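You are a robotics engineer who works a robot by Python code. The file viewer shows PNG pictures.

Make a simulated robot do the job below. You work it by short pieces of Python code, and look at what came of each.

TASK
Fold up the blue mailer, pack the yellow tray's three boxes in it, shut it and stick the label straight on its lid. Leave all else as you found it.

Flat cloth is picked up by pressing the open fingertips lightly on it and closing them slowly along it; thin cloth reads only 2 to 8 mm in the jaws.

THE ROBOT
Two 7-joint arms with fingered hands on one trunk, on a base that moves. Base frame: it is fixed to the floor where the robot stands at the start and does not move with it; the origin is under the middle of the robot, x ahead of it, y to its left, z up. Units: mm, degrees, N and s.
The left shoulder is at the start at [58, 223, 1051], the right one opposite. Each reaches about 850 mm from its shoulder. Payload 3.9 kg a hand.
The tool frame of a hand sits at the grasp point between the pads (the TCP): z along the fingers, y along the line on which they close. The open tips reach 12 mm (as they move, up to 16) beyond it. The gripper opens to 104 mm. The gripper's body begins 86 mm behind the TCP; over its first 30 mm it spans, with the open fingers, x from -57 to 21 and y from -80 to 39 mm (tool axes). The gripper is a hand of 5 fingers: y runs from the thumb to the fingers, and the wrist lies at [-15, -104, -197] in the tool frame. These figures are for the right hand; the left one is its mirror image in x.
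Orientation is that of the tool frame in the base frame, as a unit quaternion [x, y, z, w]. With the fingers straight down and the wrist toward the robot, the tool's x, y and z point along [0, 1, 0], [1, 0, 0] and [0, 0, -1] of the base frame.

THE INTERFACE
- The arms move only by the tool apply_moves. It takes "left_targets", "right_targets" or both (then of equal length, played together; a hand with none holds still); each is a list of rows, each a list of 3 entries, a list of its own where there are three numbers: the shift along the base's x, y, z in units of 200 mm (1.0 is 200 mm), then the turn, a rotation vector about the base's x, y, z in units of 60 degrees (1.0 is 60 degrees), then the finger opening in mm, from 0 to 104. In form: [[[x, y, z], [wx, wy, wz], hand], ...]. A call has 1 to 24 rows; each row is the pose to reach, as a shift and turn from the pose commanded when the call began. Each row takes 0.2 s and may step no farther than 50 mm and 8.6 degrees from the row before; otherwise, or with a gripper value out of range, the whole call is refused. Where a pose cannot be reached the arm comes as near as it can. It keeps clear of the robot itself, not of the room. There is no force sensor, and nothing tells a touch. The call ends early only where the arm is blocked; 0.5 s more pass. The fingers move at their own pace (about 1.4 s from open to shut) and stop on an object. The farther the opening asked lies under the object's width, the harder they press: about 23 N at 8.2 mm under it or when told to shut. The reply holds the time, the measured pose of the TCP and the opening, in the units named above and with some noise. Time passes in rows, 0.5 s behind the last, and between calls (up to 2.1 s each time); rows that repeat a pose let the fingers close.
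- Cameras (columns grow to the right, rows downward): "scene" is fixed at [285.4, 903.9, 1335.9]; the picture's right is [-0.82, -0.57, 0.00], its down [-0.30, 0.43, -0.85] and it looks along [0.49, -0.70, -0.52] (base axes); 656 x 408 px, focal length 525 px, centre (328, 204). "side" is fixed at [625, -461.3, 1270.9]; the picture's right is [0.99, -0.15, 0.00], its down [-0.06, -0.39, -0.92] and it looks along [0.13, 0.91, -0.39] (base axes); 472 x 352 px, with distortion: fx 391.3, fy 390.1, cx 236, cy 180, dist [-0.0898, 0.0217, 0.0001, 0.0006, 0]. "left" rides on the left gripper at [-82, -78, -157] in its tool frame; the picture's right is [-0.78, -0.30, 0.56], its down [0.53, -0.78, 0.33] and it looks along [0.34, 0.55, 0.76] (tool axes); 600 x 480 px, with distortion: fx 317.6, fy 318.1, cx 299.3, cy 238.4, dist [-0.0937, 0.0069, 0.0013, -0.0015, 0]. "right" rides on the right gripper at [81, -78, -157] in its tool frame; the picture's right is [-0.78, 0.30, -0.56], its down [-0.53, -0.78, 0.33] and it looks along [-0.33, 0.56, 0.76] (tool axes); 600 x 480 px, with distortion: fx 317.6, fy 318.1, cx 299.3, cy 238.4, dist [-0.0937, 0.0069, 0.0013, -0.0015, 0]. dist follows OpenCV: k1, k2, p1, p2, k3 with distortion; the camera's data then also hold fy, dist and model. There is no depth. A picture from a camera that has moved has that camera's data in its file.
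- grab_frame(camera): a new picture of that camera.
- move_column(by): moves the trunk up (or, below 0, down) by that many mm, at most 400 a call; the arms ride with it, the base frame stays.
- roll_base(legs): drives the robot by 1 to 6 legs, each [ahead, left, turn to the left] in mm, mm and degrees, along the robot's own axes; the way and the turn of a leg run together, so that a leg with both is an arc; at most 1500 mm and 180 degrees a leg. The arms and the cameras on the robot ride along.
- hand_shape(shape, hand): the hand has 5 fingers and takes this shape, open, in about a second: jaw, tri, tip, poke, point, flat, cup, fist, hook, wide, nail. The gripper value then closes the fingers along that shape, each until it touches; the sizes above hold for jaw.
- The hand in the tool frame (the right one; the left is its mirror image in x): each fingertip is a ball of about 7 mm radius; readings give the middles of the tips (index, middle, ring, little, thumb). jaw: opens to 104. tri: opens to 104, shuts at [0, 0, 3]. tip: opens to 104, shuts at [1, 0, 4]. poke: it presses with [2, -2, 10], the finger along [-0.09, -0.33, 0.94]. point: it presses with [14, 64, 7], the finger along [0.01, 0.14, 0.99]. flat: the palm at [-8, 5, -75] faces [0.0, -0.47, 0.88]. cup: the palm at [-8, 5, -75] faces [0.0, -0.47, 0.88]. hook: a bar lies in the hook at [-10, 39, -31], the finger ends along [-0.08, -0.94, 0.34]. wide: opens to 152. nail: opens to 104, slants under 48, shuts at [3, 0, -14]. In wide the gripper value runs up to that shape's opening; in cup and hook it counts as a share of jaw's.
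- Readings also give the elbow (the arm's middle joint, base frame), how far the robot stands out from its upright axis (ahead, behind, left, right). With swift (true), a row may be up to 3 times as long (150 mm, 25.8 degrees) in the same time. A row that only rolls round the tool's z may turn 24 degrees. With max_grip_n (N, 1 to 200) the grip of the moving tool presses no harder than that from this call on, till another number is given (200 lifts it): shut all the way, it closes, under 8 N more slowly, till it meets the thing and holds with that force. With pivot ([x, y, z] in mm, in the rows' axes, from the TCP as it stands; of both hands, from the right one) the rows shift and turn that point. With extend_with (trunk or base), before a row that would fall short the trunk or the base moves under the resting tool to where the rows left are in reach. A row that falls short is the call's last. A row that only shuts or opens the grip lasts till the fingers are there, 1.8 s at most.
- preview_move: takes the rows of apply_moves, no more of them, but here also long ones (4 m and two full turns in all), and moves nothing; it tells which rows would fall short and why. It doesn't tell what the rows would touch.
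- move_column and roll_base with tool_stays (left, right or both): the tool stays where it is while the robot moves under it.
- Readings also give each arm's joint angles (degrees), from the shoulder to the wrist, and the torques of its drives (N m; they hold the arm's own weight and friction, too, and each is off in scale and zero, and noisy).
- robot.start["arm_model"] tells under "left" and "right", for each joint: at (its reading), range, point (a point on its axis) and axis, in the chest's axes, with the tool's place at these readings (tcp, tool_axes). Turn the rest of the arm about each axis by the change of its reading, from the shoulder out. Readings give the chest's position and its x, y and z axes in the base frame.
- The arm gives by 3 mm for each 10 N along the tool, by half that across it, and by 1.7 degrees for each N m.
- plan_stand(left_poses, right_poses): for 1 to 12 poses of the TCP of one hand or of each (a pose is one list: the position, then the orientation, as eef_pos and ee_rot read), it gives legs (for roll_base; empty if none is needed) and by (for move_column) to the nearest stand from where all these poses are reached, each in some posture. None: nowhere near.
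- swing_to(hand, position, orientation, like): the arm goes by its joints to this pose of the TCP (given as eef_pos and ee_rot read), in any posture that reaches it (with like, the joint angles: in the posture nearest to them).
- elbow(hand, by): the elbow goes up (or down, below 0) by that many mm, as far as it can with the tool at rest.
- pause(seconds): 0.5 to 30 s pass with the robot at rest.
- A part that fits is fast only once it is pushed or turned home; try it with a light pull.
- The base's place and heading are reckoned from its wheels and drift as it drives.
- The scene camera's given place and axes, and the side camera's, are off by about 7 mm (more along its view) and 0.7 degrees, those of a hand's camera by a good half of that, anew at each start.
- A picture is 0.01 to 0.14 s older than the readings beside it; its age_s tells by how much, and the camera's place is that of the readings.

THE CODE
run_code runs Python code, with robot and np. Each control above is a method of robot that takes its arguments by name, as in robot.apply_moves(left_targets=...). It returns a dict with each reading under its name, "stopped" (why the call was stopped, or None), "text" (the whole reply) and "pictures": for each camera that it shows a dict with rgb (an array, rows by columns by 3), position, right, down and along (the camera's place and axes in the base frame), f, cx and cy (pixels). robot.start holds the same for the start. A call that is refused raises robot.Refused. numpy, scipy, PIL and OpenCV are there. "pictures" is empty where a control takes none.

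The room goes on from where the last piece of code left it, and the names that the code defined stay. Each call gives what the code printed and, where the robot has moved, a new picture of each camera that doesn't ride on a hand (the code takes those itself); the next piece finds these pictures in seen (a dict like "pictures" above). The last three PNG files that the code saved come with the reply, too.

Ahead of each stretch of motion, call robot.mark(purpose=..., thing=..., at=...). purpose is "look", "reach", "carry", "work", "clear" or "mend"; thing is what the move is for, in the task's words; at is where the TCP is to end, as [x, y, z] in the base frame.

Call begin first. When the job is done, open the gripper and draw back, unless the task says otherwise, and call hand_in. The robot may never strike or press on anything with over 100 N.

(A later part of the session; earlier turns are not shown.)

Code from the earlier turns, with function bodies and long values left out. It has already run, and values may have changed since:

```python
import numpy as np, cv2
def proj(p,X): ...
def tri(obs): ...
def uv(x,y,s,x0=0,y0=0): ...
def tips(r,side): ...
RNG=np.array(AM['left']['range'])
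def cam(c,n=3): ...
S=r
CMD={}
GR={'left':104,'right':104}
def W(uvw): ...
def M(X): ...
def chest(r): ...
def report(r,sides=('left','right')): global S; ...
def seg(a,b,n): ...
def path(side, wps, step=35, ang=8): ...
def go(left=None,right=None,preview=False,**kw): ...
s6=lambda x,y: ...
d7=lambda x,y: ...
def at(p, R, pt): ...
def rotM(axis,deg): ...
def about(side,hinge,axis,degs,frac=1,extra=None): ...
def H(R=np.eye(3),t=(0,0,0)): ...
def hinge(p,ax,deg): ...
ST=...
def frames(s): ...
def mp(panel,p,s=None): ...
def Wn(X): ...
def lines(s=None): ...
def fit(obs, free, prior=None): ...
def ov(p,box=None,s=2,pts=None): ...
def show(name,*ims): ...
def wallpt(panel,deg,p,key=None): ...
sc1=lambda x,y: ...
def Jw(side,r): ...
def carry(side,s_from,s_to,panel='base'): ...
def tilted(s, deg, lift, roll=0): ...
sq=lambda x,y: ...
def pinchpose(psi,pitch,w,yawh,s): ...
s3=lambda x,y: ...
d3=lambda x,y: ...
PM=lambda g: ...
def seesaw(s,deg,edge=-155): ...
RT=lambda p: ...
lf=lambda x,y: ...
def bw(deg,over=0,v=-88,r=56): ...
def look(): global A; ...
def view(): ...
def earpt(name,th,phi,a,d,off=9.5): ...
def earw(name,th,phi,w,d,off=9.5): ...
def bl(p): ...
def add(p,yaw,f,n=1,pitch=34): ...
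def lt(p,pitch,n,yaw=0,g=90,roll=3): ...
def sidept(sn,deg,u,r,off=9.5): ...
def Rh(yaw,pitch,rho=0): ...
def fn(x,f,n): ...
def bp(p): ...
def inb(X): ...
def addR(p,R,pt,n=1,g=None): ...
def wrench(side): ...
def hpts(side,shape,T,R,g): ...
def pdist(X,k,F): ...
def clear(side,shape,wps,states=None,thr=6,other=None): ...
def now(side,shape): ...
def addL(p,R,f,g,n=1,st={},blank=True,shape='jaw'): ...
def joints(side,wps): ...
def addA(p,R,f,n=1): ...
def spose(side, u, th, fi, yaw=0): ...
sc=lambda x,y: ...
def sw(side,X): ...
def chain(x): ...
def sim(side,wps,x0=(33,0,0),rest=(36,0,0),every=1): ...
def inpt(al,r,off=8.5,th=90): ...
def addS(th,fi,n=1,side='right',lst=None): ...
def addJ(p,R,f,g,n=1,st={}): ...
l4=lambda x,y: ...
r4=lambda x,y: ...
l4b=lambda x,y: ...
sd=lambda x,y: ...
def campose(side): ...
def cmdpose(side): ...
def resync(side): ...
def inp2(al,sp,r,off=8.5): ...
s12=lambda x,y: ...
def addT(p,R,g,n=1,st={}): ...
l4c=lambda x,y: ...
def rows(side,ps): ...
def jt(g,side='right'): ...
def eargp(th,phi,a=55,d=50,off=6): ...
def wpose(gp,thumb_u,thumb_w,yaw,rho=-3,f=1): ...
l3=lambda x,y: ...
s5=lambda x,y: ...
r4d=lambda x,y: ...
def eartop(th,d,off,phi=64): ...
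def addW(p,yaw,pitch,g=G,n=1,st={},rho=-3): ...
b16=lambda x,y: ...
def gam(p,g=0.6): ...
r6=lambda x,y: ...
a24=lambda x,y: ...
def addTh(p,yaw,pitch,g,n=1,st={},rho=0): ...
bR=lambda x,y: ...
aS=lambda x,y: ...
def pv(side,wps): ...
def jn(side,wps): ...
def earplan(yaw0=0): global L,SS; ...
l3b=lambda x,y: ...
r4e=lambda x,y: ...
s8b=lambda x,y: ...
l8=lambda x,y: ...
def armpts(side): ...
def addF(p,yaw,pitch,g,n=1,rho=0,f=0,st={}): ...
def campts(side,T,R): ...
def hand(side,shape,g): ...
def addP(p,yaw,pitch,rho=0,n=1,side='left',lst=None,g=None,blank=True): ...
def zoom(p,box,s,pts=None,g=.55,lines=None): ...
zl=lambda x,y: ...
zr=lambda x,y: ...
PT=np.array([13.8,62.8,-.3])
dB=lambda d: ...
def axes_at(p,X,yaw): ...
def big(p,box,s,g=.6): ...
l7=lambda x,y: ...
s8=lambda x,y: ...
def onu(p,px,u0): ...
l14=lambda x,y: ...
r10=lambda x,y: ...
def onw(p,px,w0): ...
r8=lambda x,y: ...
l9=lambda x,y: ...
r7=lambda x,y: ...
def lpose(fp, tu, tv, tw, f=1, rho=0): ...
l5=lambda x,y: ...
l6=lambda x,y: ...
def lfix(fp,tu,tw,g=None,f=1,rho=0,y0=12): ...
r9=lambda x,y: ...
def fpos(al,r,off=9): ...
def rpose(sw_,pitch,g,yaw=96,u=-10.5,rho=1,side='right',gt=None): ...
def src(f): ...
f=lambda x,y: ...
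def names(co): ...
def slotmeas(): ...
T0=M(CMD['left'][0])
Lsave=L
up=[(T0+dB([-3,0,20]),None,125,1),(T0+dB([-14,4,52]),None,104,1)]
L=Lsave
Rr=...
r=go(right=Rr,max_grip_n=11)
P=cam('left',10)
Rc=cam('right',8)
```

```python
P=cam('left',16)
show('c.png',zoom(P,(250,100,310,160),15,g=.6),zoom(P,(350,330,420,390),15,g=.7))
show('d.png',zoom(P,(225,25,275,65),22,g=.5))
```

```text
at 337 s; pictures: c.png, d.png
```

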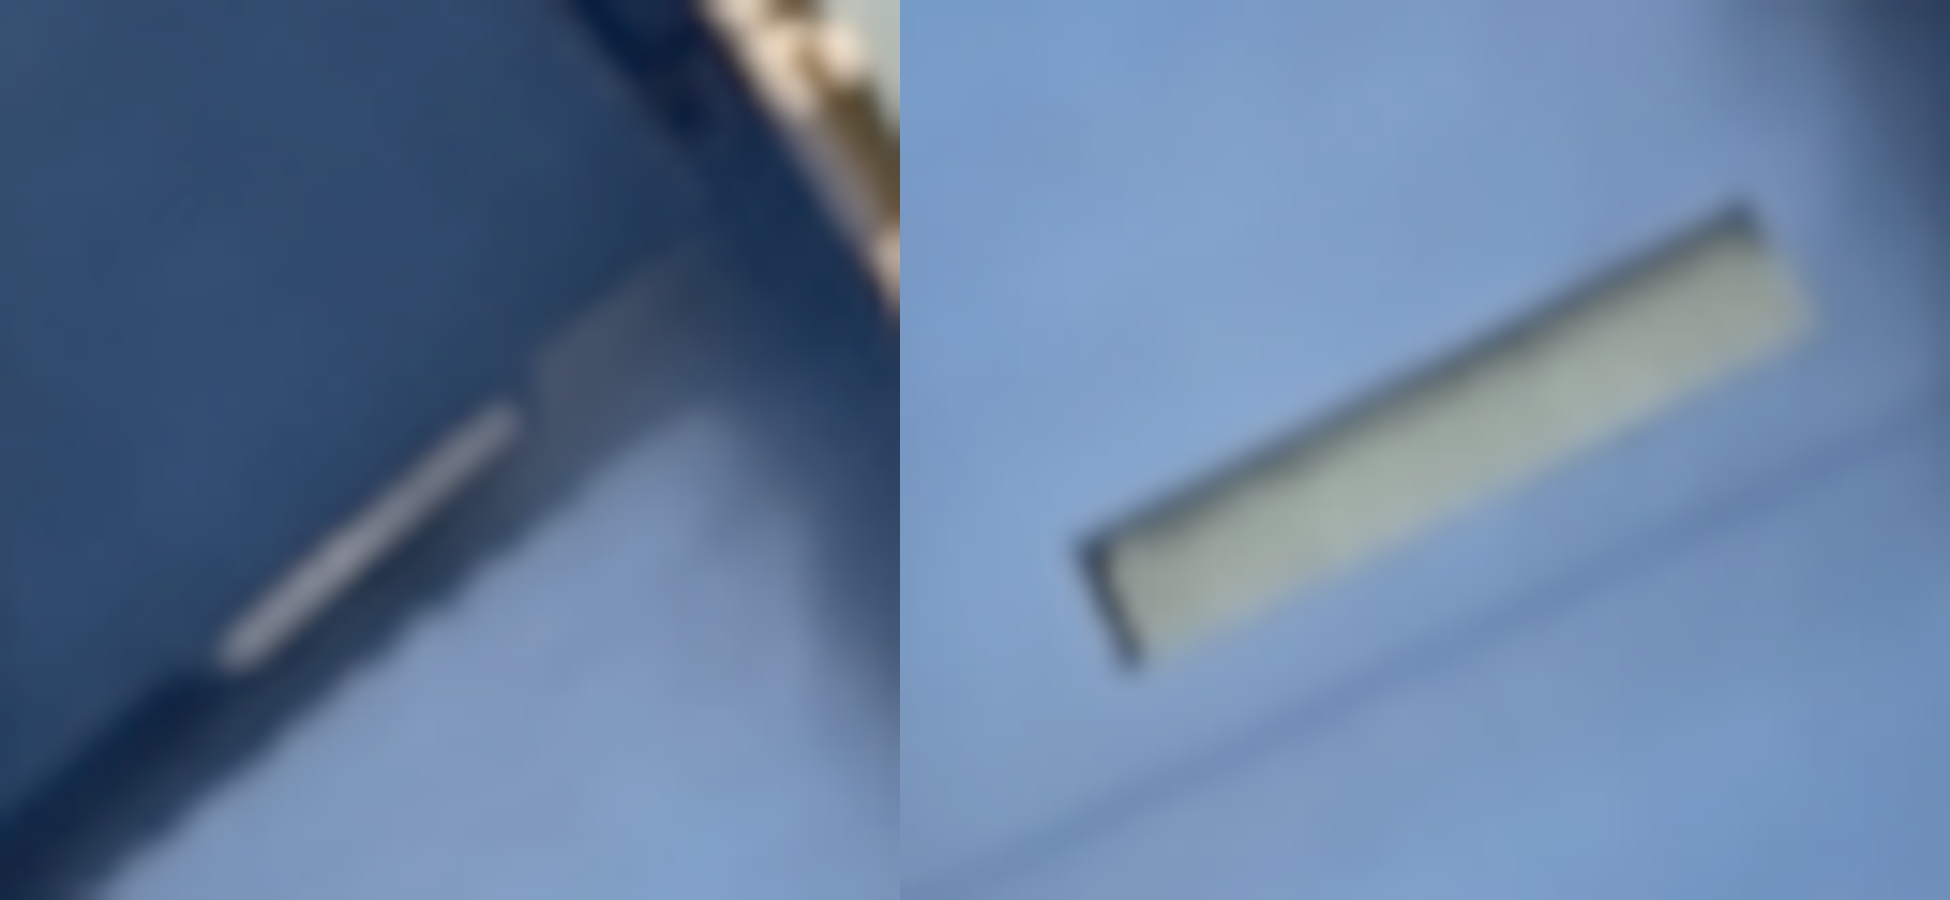

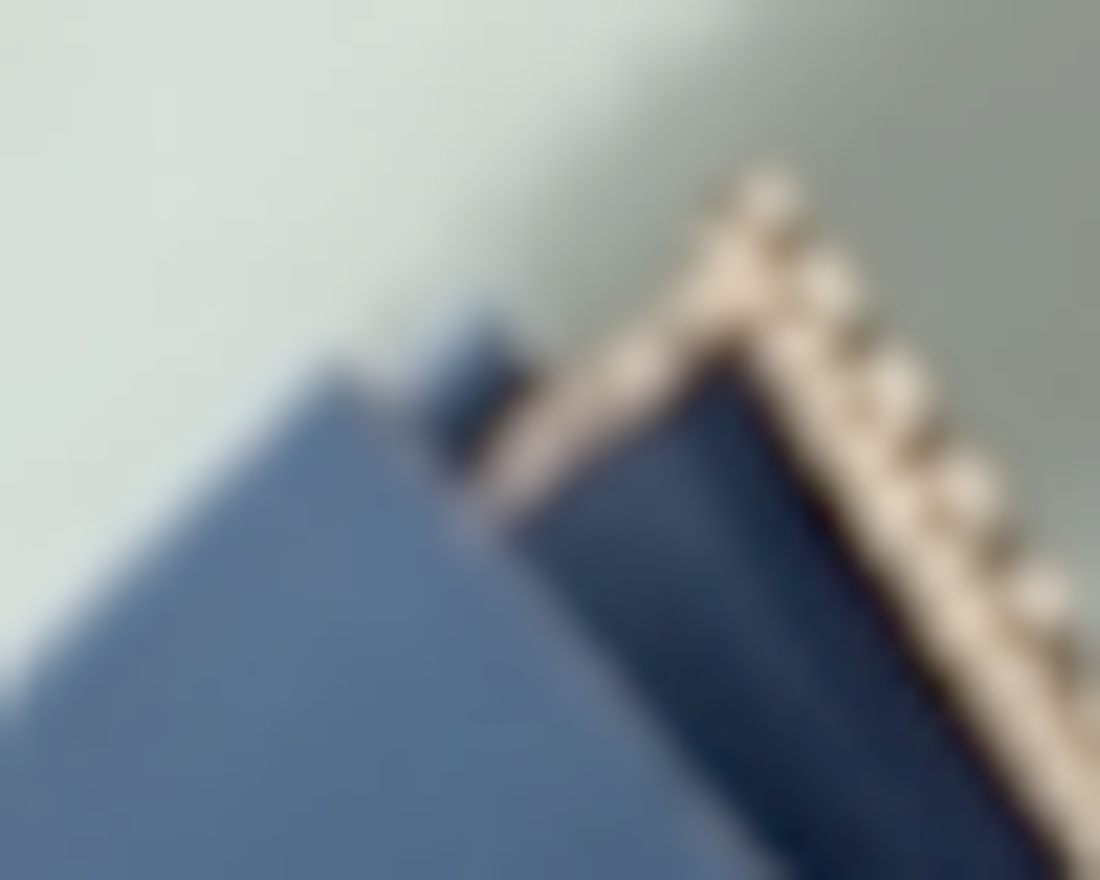

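```python
robot.mark(purpose='work',thing='blue mailer: press the right inner wall out against the ears',at=CMD['right'][0].tolist())
r=go(right=[(None,None,0,3)],max_grip_n=200); print(S['right_fingertips']); print(sw('right',M(tips(S,'right'))).round(1).tolist()); wrench('left'); wrench('right')
P1=P; P=cam('left',12); Rc=cam('right',8)
show('c.png',zoom(P,(250,90,310,150),15,g=.6),zoom(P,(225,25,275,65),18,g=.5))
show('d.png',big(P,(220,20,340,160),7,.4),big(Rc,(215,160,305,240),10,.5))
```

```text
left tcp [-25.96   9.32   8.21] err [-0.6  -3.74  8.13] 2.1deg g 95.9 q [  94.   26. -117.   93.  101.  -30.  -17.] tq [12.51, -0.68, 1.57, -0.69, -0.5, -1.09, -0.32]
   tips [[-24.5, -53.4, 6.4], [-17.4, 16.0, 66.5], [-3.3, 22.1, 71.1], [8.8, 25.0, 75.0], [-34.2, -26.2, 34.1]]
right tcp [  26.02 -135.33   26.01] err [ 1.59 -2.06  0.05] 0.4deg g 17.1 q [ 60.  26. -50.  58. 102. -92. -86.] tq [17.71, 0.52, 4.85, 6.46, 2.01, -0.15, 0.19]
   tips [[15.2, -122.7, 26.1], [32.2, -118.2, 25.7], [46.8, -114.5, 29.5], [63.5, -110.6, 39.4], [29.2, -144.7, 23.1]]
  >> right joints allow a turn about the tool's z of: [240.0, -80.0]
[[6.2, 15.1, 3.2], [-11.3, 14.0, 3.0], [-26.3, 13.7, -1.3], [-43.1, 14.2, -11.7], [-0.1, -10.3, 0.8]]
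[[14.2, 27.1], [14.5, 26.7], [14.6, 30.5], [14.4, 40.4], [-10.6, 24.1]]
left rot [-2.12 -0.01  0.18] M [-1.25 -0.01  0.1 ] F [ -4.5 -24.1  26.8]
right rot [-0.21  0.24 -0.16] M [-0.12  0.14 -0.09] F [ 10.5 -13.4  -1.5]
at 338 s; pictures: scene, side, c.png, d.png
```

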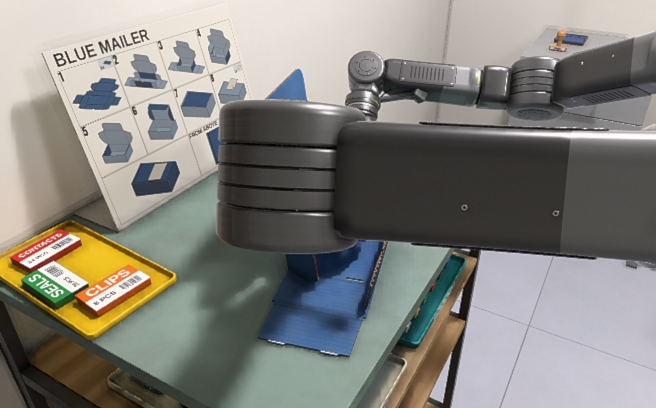

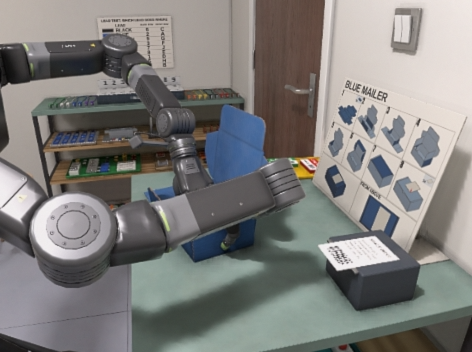

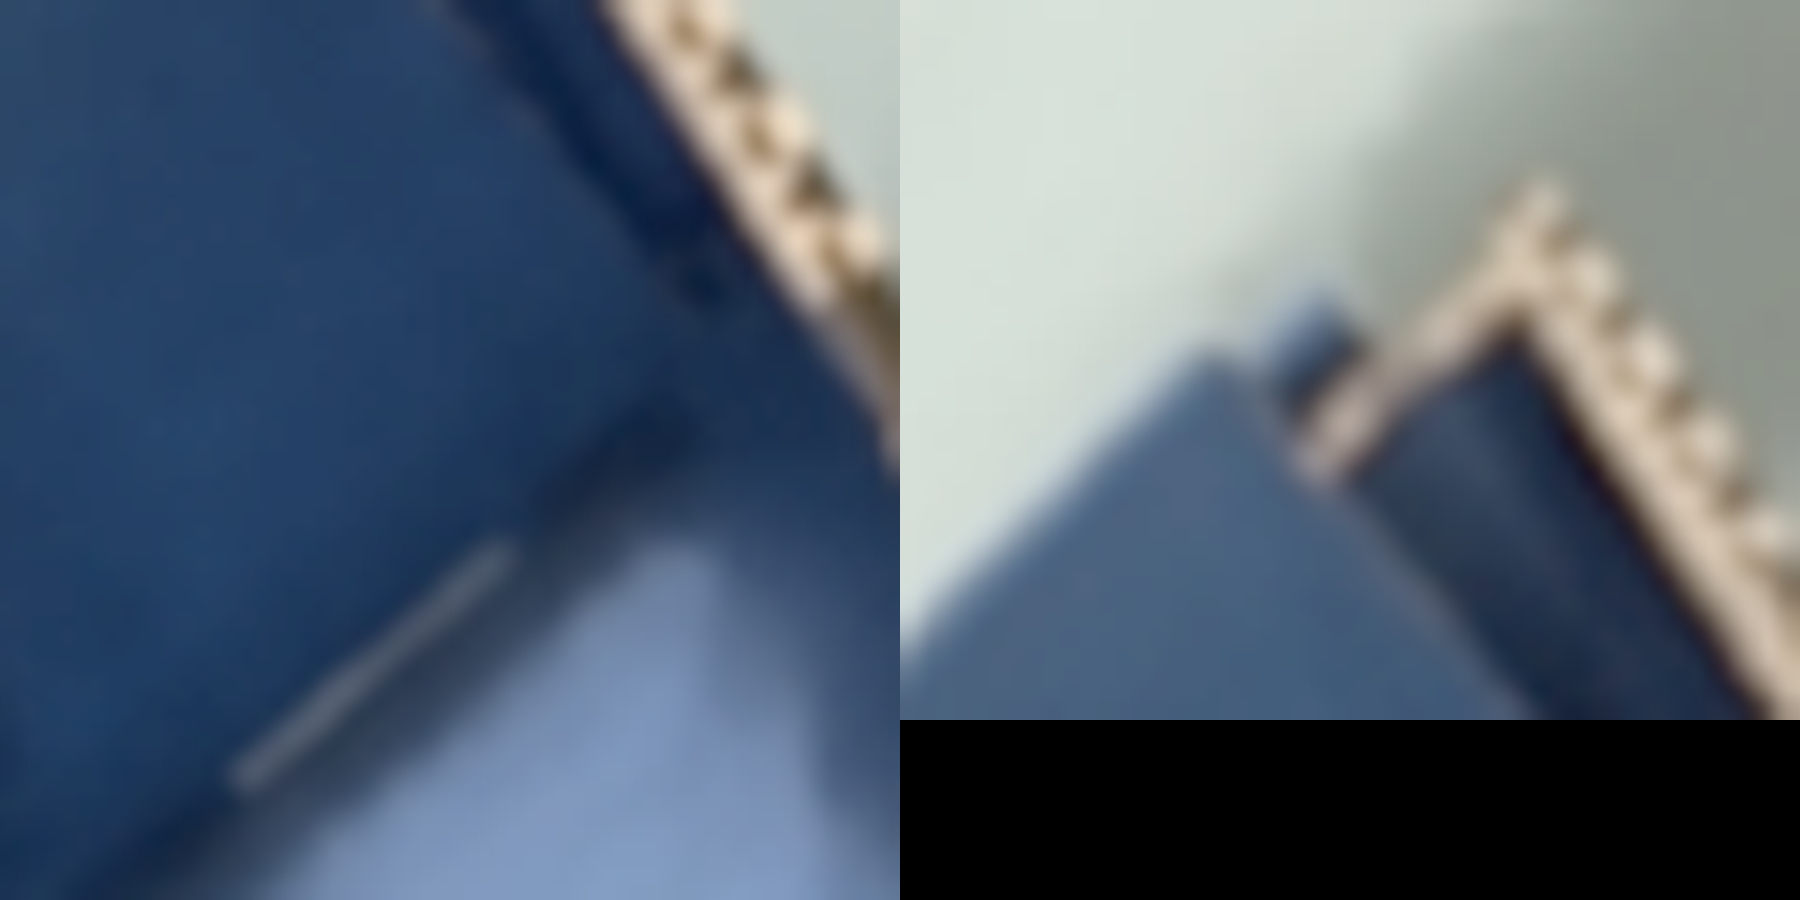

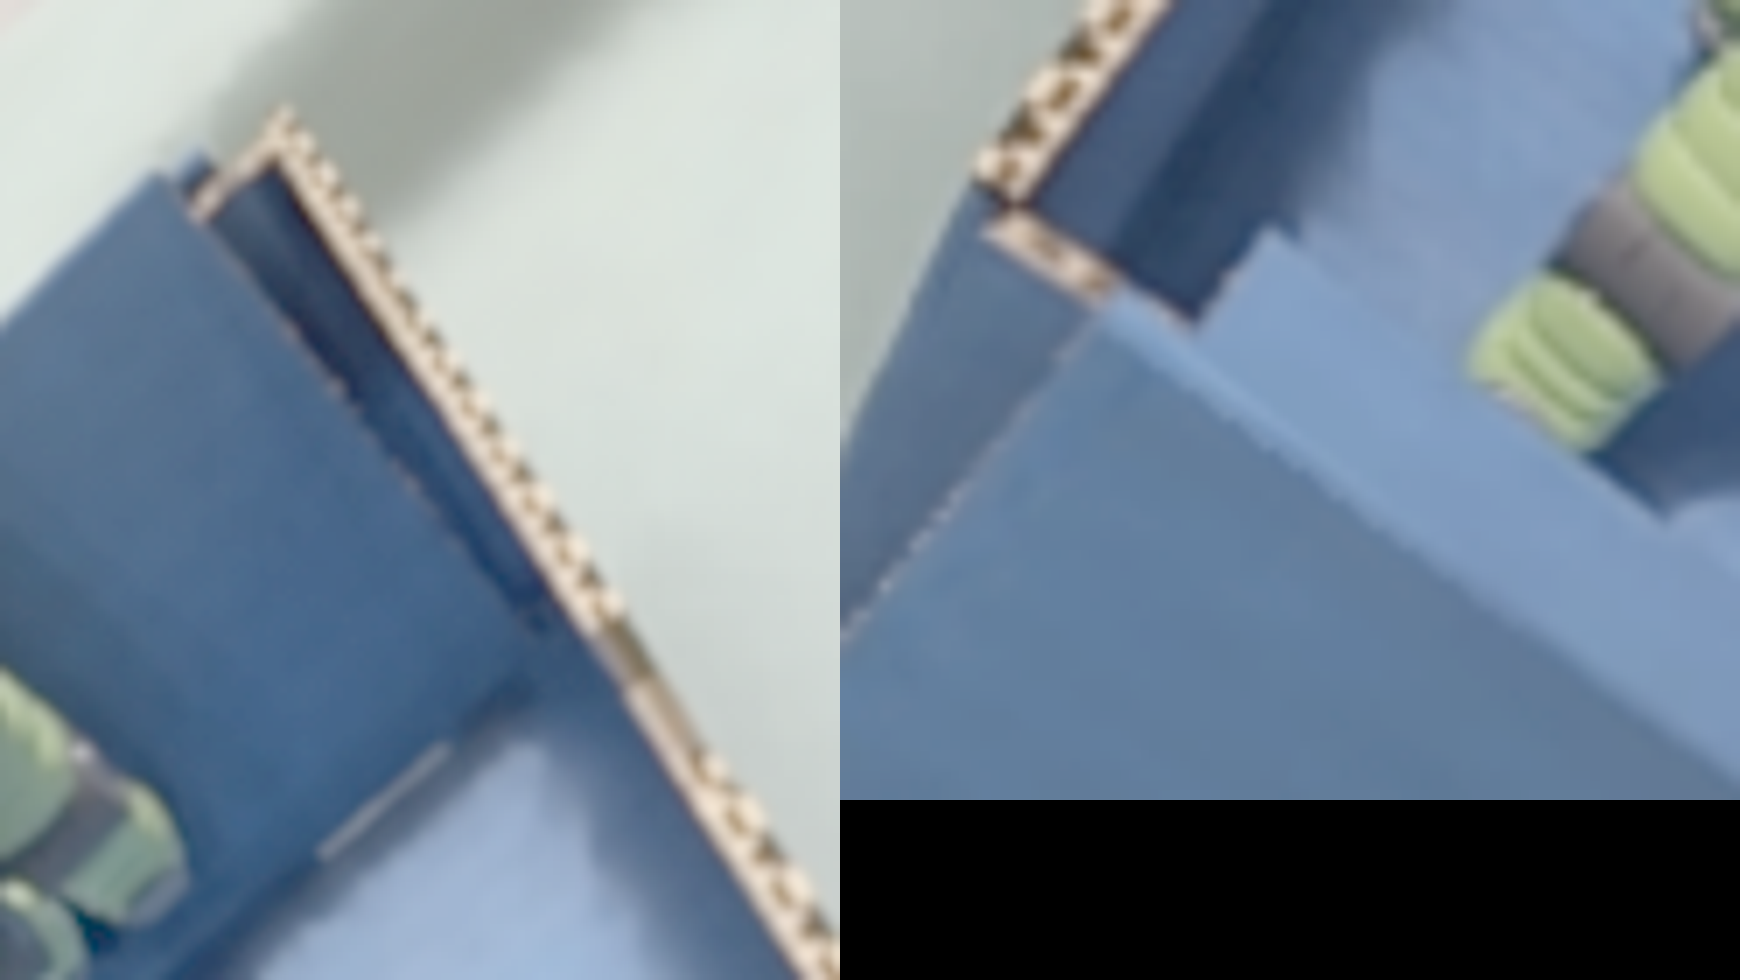

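```python
Rc=cam('right',8); P=cam('left',8)
print(inb(M(Rc['position'])),inb(M(P['position'])))
o1=(Rc,np.array(uv(1103-840,322,10,215,160)),'outR',(-68,-176,-2))
o2=(P,np.array(uv(1320-900,300,18,225,25)),'outR',(-68,-176,-1))
X,e=tri([(o1[0],o1[1]),(o2[0],o2[1])]); print('outer top corner',inb(M(X)),e)
X,e=tri([(Rc,np.array(uv(1272-840,232,10,215,160))),(P,np.array(uv(1205-900,350,18,225,25)))]); print('spine ridge corner',inb(M(X)),e)
X,e=tri([(Rc,np.array(uv(995-840,195,10,215,160))),(P,np.array(uv(1545-900,215,18,225,25)))]); print('front wall corner',inb(M(X)),e)
print('left finger',inb(M(tips(S,'left')))[0])
ST.update(spR=50,inR=115)
L=[];SS=[]
addP([-30,-22,45],-90,0,n=1); addP([-38,-55,90],-88,6,n=1); addP([-42,-96,94],-86,10,n=1); addP([-42,-105,86],-86,10,n=1); addP([-42,-104,78],-86,10,n=1)
clear('left','point',L,None,thr=14,other=armpts('right')); go(left=L,preview=True)
```

```text
[[ -70.01 -224.9   168.23]] [[-87.53 119.27 171.07]]
outer top corner [[ -64.02 -110.34   67.75]] [0.9, 0.9]
spine ridge corner [[ -60.29 -103.2    72.57]] [0.8, 0.8]
front wall corner [[ -72.18 -106.09   66.18]] [0.3, 0.3]
left finger [-29.11 -16.13   6.35]
0 wp 0 {'base': (5.3, 'i2'), 'table': (7.3, 'i2')}
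1 wp 1 {}
2 wp 1 {}
3 wp 2 {'spR': (12.7, 'i2'), 'inR': (12.8, 'i2')}
4 wp 3 {'spR': (4.0, 'i2'), 'inR': (5.0, 'i2'), 'outR': (9.3, 'i2'), 'earRF': (12.6, 'i2')}
5 wp 4 {'earRF': (4.7, 'i2'), 'outR': (1.8, 'i2'), 'spR': (-3.9, 'i2'), 'inR': (-2.6, 'i2')}
6 rows: every row is in reach
left fingertips at the last pose, as now bent (base frame): [[661.0, 181.0, 900.0], [652.0, 262.0, 945.0], [666.0, 271.0, 950.0], [677.0, 276.0, 954.0], [645.0, 213.0, 922.0]]
at 338 s; pictures: scene, side
```

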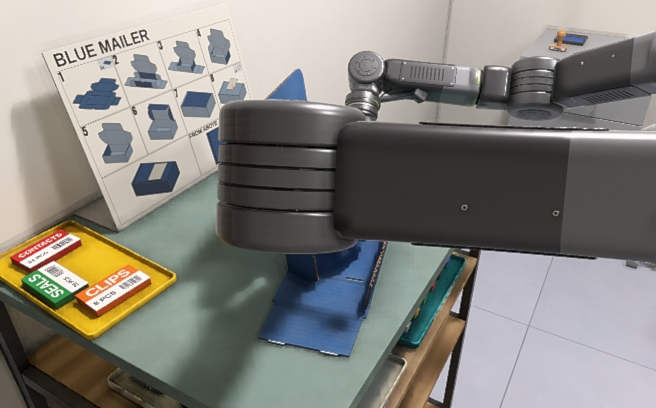

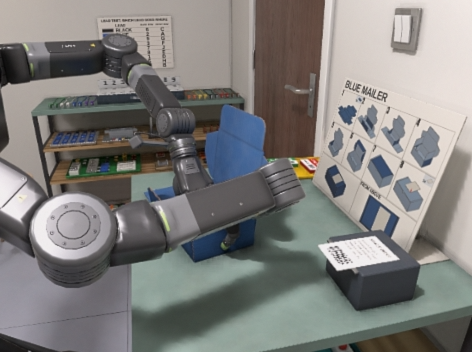

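```python
l15=lambda x,y:np.array(uv(x-900,y,15,350,330))
obs=[(Rc,np.array(uv(1103-840,322,10,215,160)),'outR',(-68,-175,-2)),(P,np.array(uv(1320-900,300,18,225,25)),'outR',(-68,-175,-1)),
     (P1,l15(1080,545),'base',(-21,99.8)),(P1,l15(1742,200),'base',(-49,99.8)),(P1,l15(1135,670),'base',(-21,104.1)),(P1,l15(1820,320),'base',(-49,104.1))]
fit(obs,['u','v','yaw']); yB=ST['yaw']
for nm,px in [('tab low front',uv(518,560,15,250,90)),('tab low back',uv(248,798,15,250,90)),('tab top front',uv(495,538,15,250,90)),('tab top back',uv(228,775,15,250,90)),('foot corner',uv(675,390,15,250,90)),('foot',uv(540,495,15,250,90)),('shadow',uv(450,700,15,250,90))]:
    print(nm,[ (onw(P,px,w_)+[0,107,0]).round(1).tolist() for w_ in (0,3,6)])
print(sw('right',M(tips(S,'right'))).round(1).tolist())
for nm,px in [('tab low front',uv(522,425,15,250,100)),('tab low back',uv(240,678,15,250,100))]:
    print('11N',nm,[ (onw(P1,px,w_)+[0,107,0]).round(1).tolist() for w_ in (0,3,6)])
```

```text
{'u': 1.9, 'v': -33.1, 'yaw': 15.1} res [[-0.5, 4.0], [0.3, -2.3], [-0.3, 0.8], [1.2, 0.3], [-0.5, 0.2], [0.1, 0.3]]
tab low front [[-43.9, 11.7, 0.0], [-44.6, 15.6, 3.0], [-45.3, 19.4, 6.0]]
tab low back [[-23.2, 12.1, 0.0], [-24.3, 16.0, 3.0], [-25.4, 19.8, 6.0]]
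tab top front [[-43.3, 8.9, 0.0], [-44.0, 12.8, 3.0], [-44.8, 16.7, 6.0]]
tab top back [[-22.7, 9.3, 0.0], [-23.8, 13.2, 3.0], [-24.9, 17.1, 6.0]]
foot corner [[-56.4, 9.3, 0.0], [-56.9, 13.2, 3.0], [-57.4, 17.1, 6.0]]
foot [[-46.8, 8.6, 0.0], [-47.4, 12.5, 3.0], [-48.1, 16.4, 6.0]]
shadow [[-36.6, 17.2, 0.0], [-37.5, 21.0, 3.0], [-38.3, 24.7, 6.0]]
[[17.1, 27.1], [17.0, 26.7], [16.7, 30.5], [16.1, 40.4], [-7.9, 24.1]]
11N tab low front [[-44.1, 15.7, 0.0], [-44.8, 19.6, 3.0], [-45.6, 23.4, 6.0]]
11N tab low back [[-22.6, 16.4, 0.0], [-23.7, 20.2, 3.0], [-24.8, 24.0, 6.0]]
at 338 s; pictures: none, as the robot has not moved
```

```python
T0=M(CMD['right'][0]); Rr=[(T0+dB([1,3,-1]),None,23,1),(T0+dB([1.5,5,-6]),None,28,2)]
robot.mark(purpose='mend',thing='blue mailer: ease the pinch on the right wall',at=W(Rr[-1][0]).tolist())
r=go(right=Rr); print(sw('right',M(tips(S,'right'))).round(1).tolist())
Pa=cam('left',10)
L=[];SS=[]
addP([-31,-14,20],-90,-3,n=1); addP([-32,-24,55],-90,0,n=1); addP([-38,-58,90],-88,6,n=1); addP([-42,-101,91],-86,10,n=2)
robot.mark(purpose='reach',thing='blue mailer: top of the right side wall',at=W(L[-1][0]).tolist())
r=go(left=L); print(sw('right',M(tips(S,'right'))).round(1).tolist(),inb(M(tips(S,'left')))[0])
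P=cam('left',10); Rc=cam('right',8)
show('c.png',zoom(Pa,(225,25,275,65),18,g=.5),zoom(Pa,(250,90,310,150),15,g=.6))
show('d.png',ov(P,s=1.6),ov(Rc,s=1.6))
```

```text
left tcp [-26.23   9.65   8.01] err [-0.87 -3.41  7.93] 2.1deg g 95.9 q [  94.   26. -117.   93.  101.  -30.  -17.] tq [12.65, -0.17, 1.57, -1.04, -0.47, -0.94, -0.36]
   tips [[-24.7, -53.1, 6.2], [-17.7, 16.3, 66.3], [-3.6, 22.4, 70.9], [8.5, 25.3, 74.8], [-34.5, -25.9, 33.9]]
right tcp [  25.27 -128.74   22.01] err [ 0.7  -0.69  2.05] 0.3deg g 29.2 q [ 60.  25. -50.  57. 101. -91. -86.] tq [15.79, 1.17, 3.47, 4.82, 1.0, 0.53, -0.03]
   tips [[12.8, -109.2, 23.9], [29.3, -105.5, 22.5], [44.7, -102.9, 27.1], [59.8, -99.3, 37.3], [29.7, -145.6, 17.4]]
  >> right joints allow a turn about the tool's z of: [240.0, -80.0]
[[30.7, 24.9], [30.0, 23.5], [28.5, 28.1], [28.0, 38.3], [-8.9, 18.4]]
left tcp [-21.44 -79.88  80.81] err [-1.9  -1.24  1.01] 0.2deg g 95.9 q [ 101.   19. -117.   96.   89.  -19.    9.] tq [18.75, 0.6, 7.69, -0.65, 0.03, 1.27, -0.19]
   tips [[-14.5, -141.4, 91.5], [-17.7, -61.3, 137.0], [-4.5, -53.1, 141.0], [7.0, -48.4, 144.9], [-28.5, -110.4, 112.7]]
right tcp [  25.24 -127.93   21.51] err [0.67 0.12 1.55] 0.3deg g 27.8 q [ 60.  26. -50.  58. 101. -91. -86.] tq [17.08, 3.18, 4.43, 3.9, 0.88, 0.01, 0.05]
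   tips [[13.2, -108.8, 22.5], [28.6, -104.7, 22.3], [44.3, -100.9, 24.9], [59.7, -98.4, 36.8], [30.8, -145.2, 14.6]]
  >> left joints allow a turn about the tool's z of: [0.0, 0.0]
[[31.0, 23.5], [31.0, 23.3], [30.5, 25.9], [28.9, 37.8], [-8.8, 15.6]] [ -44.03 -100.26   91.52]
at 341 s; pictures: scene, side, c.png, d.png
```

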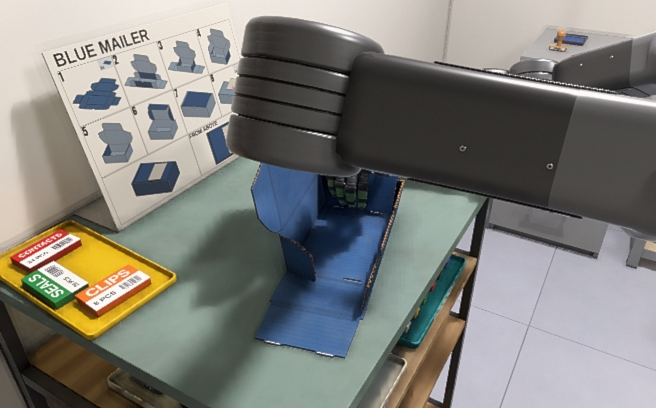

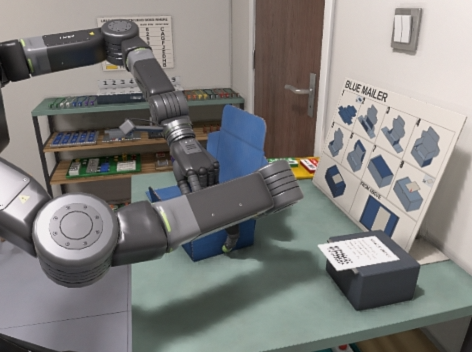

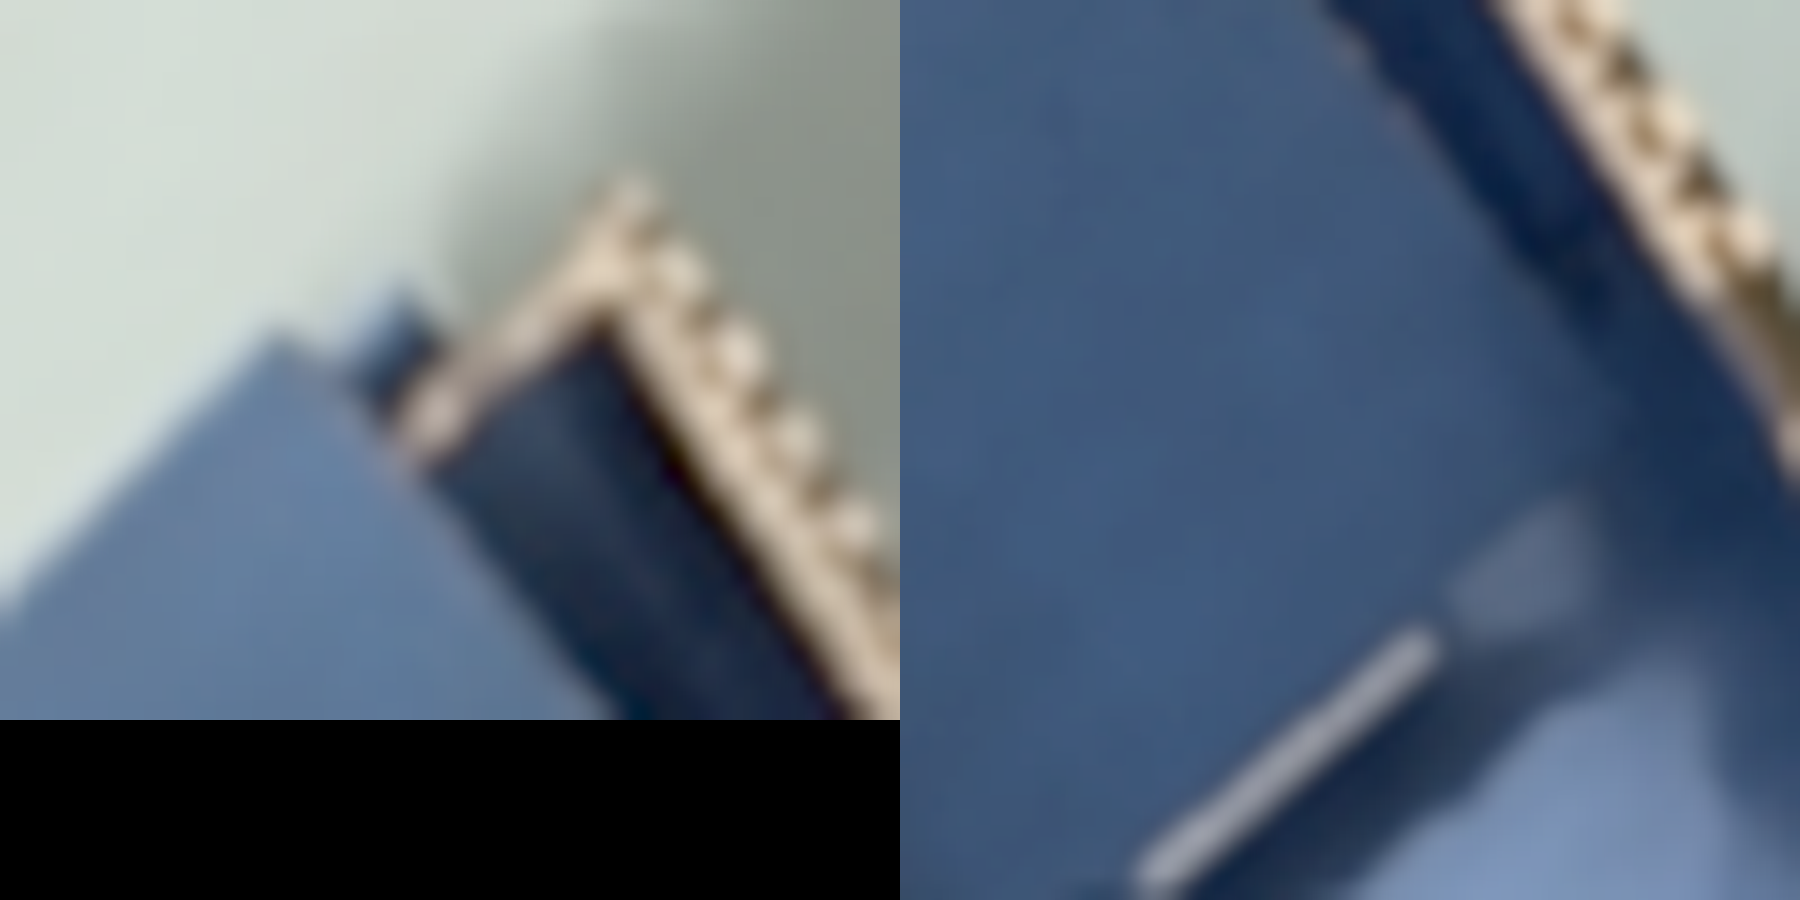

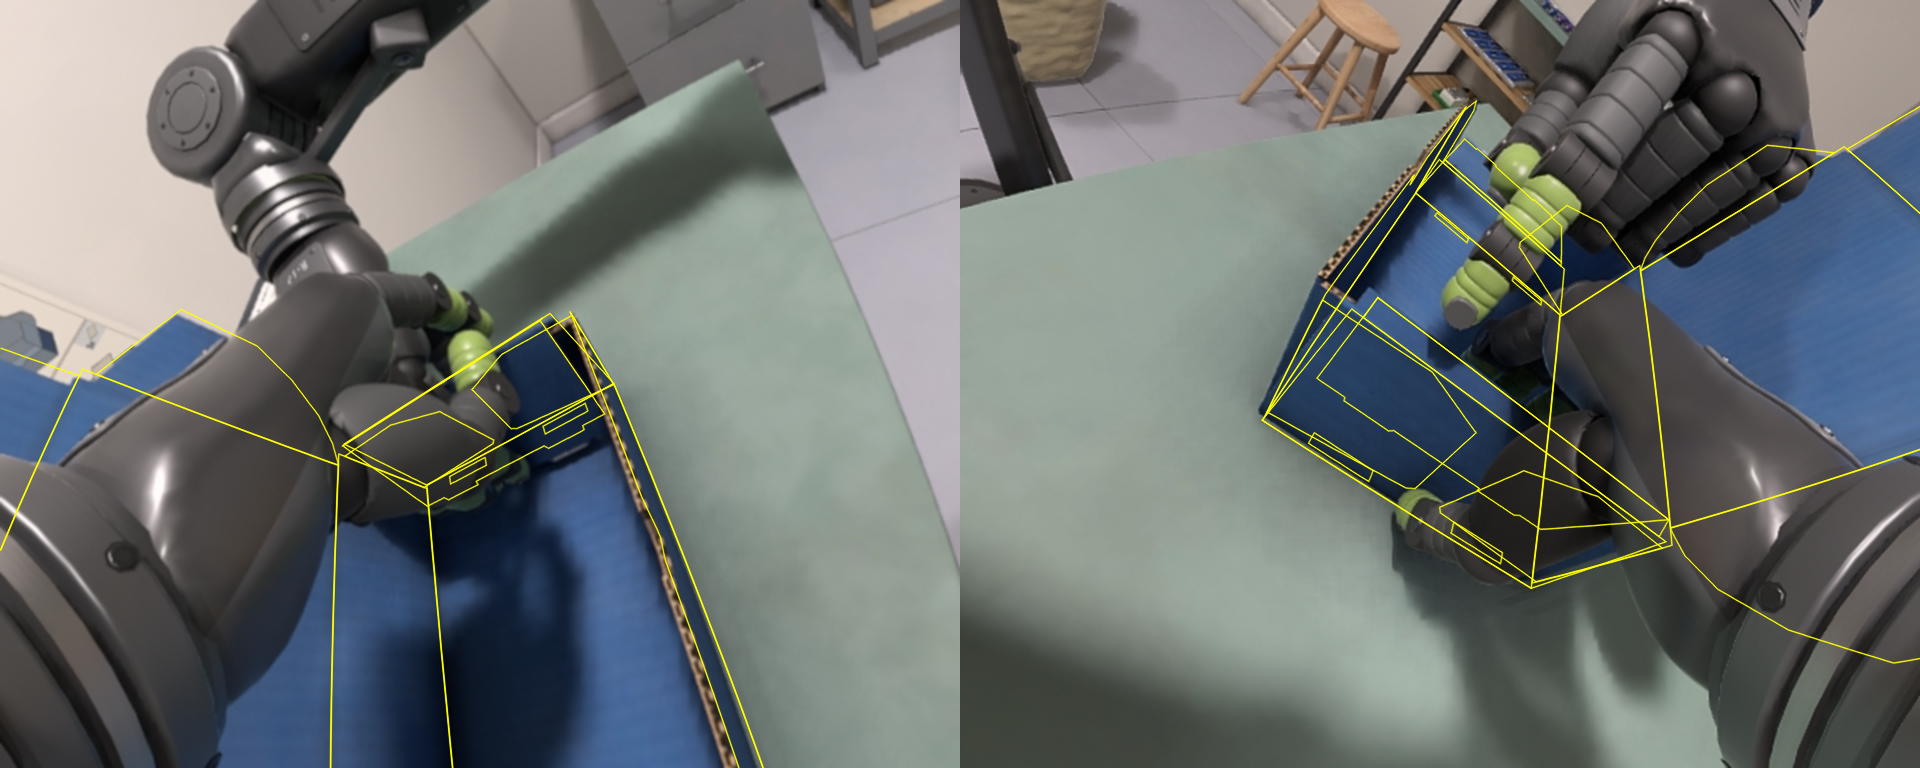

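```python
print(RNG, S['left_joint angles'])
show('c.png',zoom(P,(280,170,390,300),8,g=.45),zoom(Rc,(215,150,345,260),8,g=.5))
```

```text
[[ -66.  170.]
 [ -23.  147.]
 [-147.  147.]
 [   2.  144.]
 [-164.  164.]
 [-115.  115.]
 [-172.  172.]] [100.6, 18.8, -116.8, 95.9, 89.0, -18.6, 8.7]
at 341 s; pictures: c.png
```

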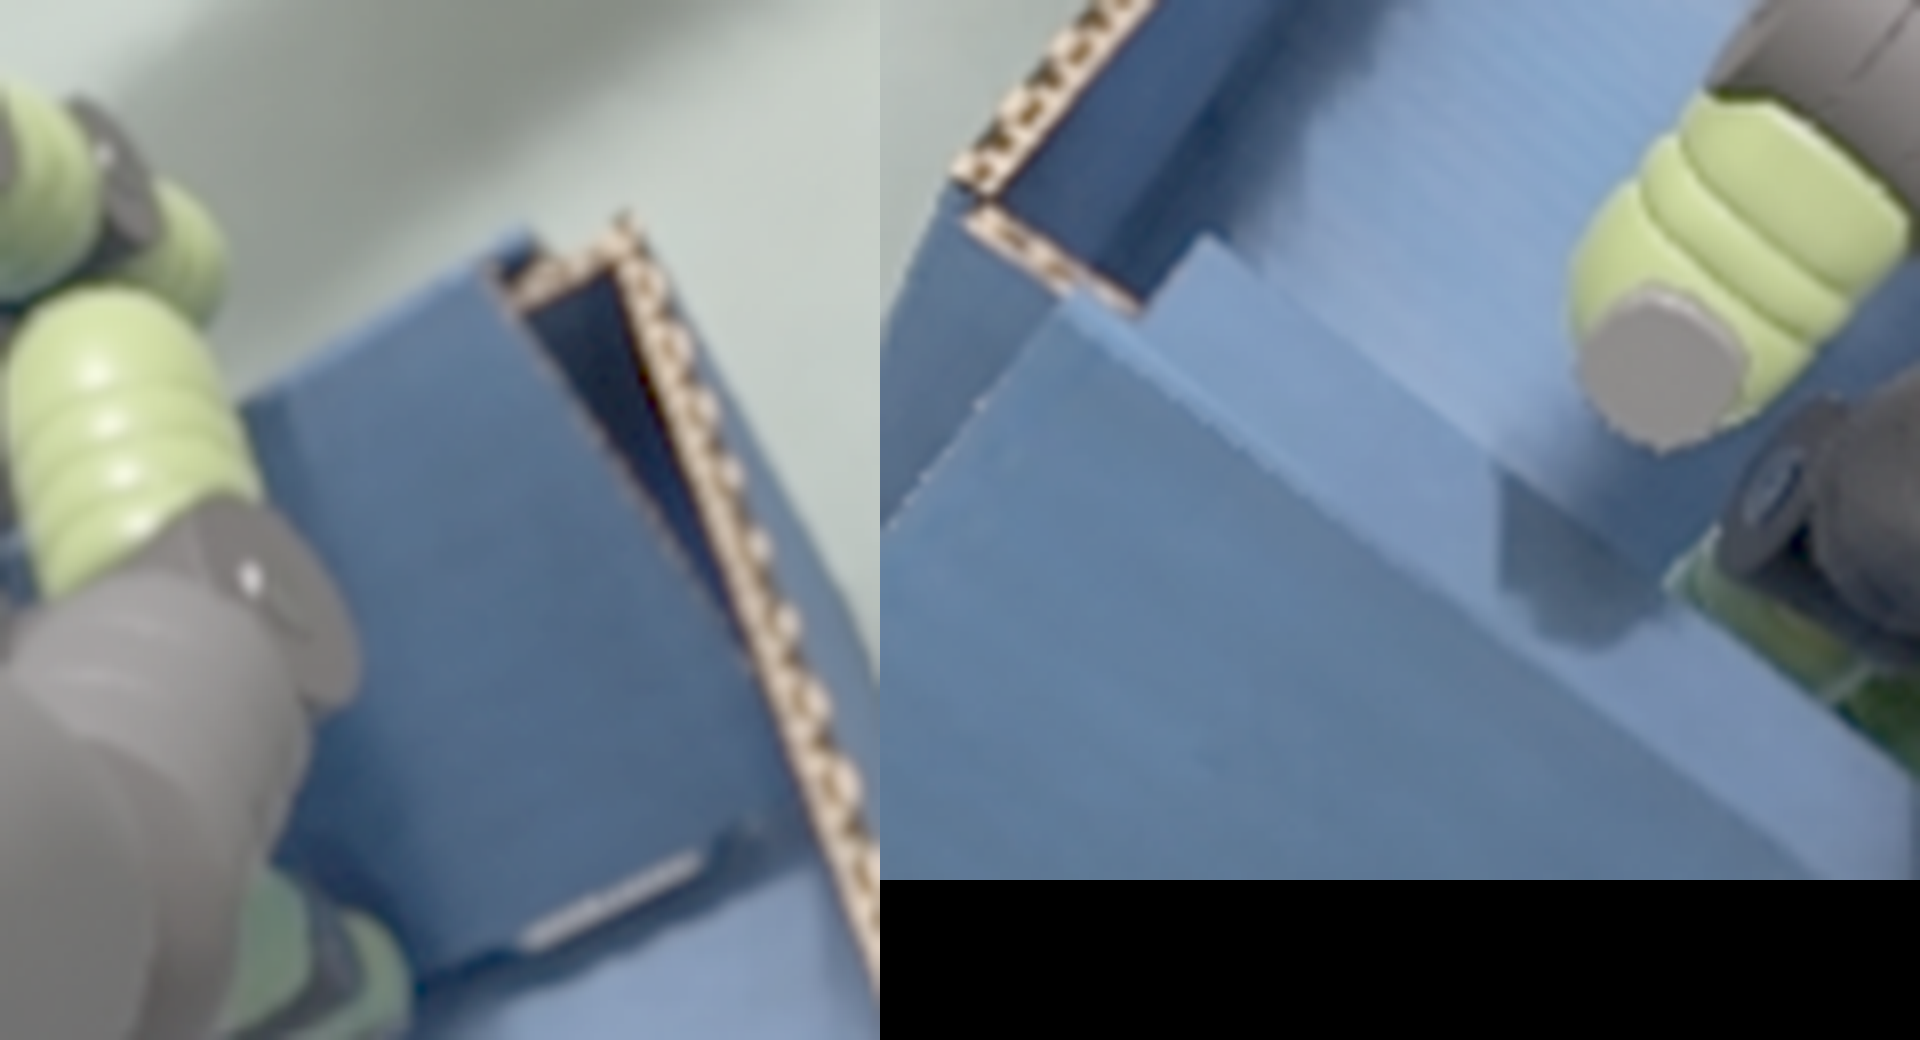

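```python
lp=lambda x,y:np.array(uv(x,y,8,280,170)); rp=lambda x,y:np.array(uv(x-880,y,8,215,150))
for nm,a,b in [('ridge',(483,262),(1207,235)),('outer top',(525,226),(1075,290)),('tip',(165,250),(1682,325)),('front wall',(622,222),(970,180))]:
    X,e=tri([(P,lp(*a)),(Rc,rp(*b))]); print(nm,inb(M(X))[0].round(1),e)
print('ridge further',onw(Rc,rp(1620,550),72.5),onw(Rc,rp(1207,235),72.5),onw(P,lp(290,385),72.5),onw(P,lp(483,262),72.5))
print('tip reading',inb(M(tips(S,'left')))[0], proj(Rc,tips(S,'left')[0]), rp(1682,325), proj(P,tips(S,'left')[0]),lp(165,250))
print('cmd tip',inb(M(CMD['left'][0]+CMD['left'][1]@(PT*[-1,1,1]))))
```

```text
ridge [-66.3 -98.6  72.6] [1.1, 1.1]
outer top [ -70.1 -104.3   68.4] [1.5, 1.5]
tip [ -44.7 -102.5   90.3] [0.8, 0.8]
front wall [ -78.2 -100.    66.6] [1.6, 1.6]
ridge further [-37.  -99.   72.5] [-67.4 -98.9  72.5] [-44.  -98.7  72.5] [-65.1 -98.9  72.5]
tip reading [ -44.03 -100.26   91.52] [[320.45 187.07]] [314.81 190.19] [[299.96 202.21]] [300.19 200.81]
cmd tip [[ -42. -101.   91.]]
at 341 s; pictures: none, as the robot has not moved
```

```python
L=[];SS=[]
addP([-41,-98,81],-86,10,n=1); addP([-41,-97.3,75],-86,10,n=1); addP([-41,-95,65],-86,10,n=2); L.append((None,None,None,1))
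robot.mark(purpose='work',thing='blue mailer: press the top of the right side wall flat',at=W(L[-2][0]).tolist())
r=go(left=L); print(sw('right',M(tips(S,'right'))).round(1).tolist(),inb(M(tips(S,'left')))[0]); wrench('left'); wrench('right')
Pb=P; Rb=Rc; P=cam('left',10); Rc=cam('right',8)
show('c.png',zoom(P,(280,170,390,300),8,g=.45),zoom(Rc,(215,150,345,260),8,g=.5))
```

```text
left tcp [-20.84 -75.32  58.91] err [-0.72 -2.73  5.11] 1.5deg g 0.0 q [  98.   20. -118.   95.   86.  -15.    9.] tq [13.78, -0.22, 3.23, -0.61, -0.03, -0.75, -0.42]
   tips [[-12.5, -141.1, 76.0], [-17.5, -55.3, 114.6], [-4.3, -47.0, 118.5], [7.2, -42.2, 122.4], [-28.2, -105.0, 91.5]]
right tcp [  24.93 -128.11   21.51] err [ 0.36 -0.06  1.55] 0.4deg g 27.6 q [ 60.  26. -50.  58. 101. -91. -86.] tq [17.22, 1.66, 4.32, 4.63, 1.0, 0.08, 0.16]
   tips [[12.9, -109.0, 22.4], [28.3, -104.8, 22.3], [44.5, -101.9, 24.5], [59.4, -98.6, 36.7], [30.8, -146.3, 15.2]]
  >> left joints allow a turn about the tool's z of: [0.0, 0.0]
[[30.9, 23.4], [30.9, 23.3], [29.5, 25.5], [28.8, 37.7], [-9.8, 16.2]] [ -41.99 -100.53   75.99]
left rot [-1.46 -0.18 -0.08] M [-0.86 -0.11 -0.05] F [ -3.9 -21.   19.3]
right rot [-0.32  0.19  0.18] M [-0.19  0.11  0.11] F [1.9 0.6 5.3]
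at 343 s; pictures: scene, side, c.png
```

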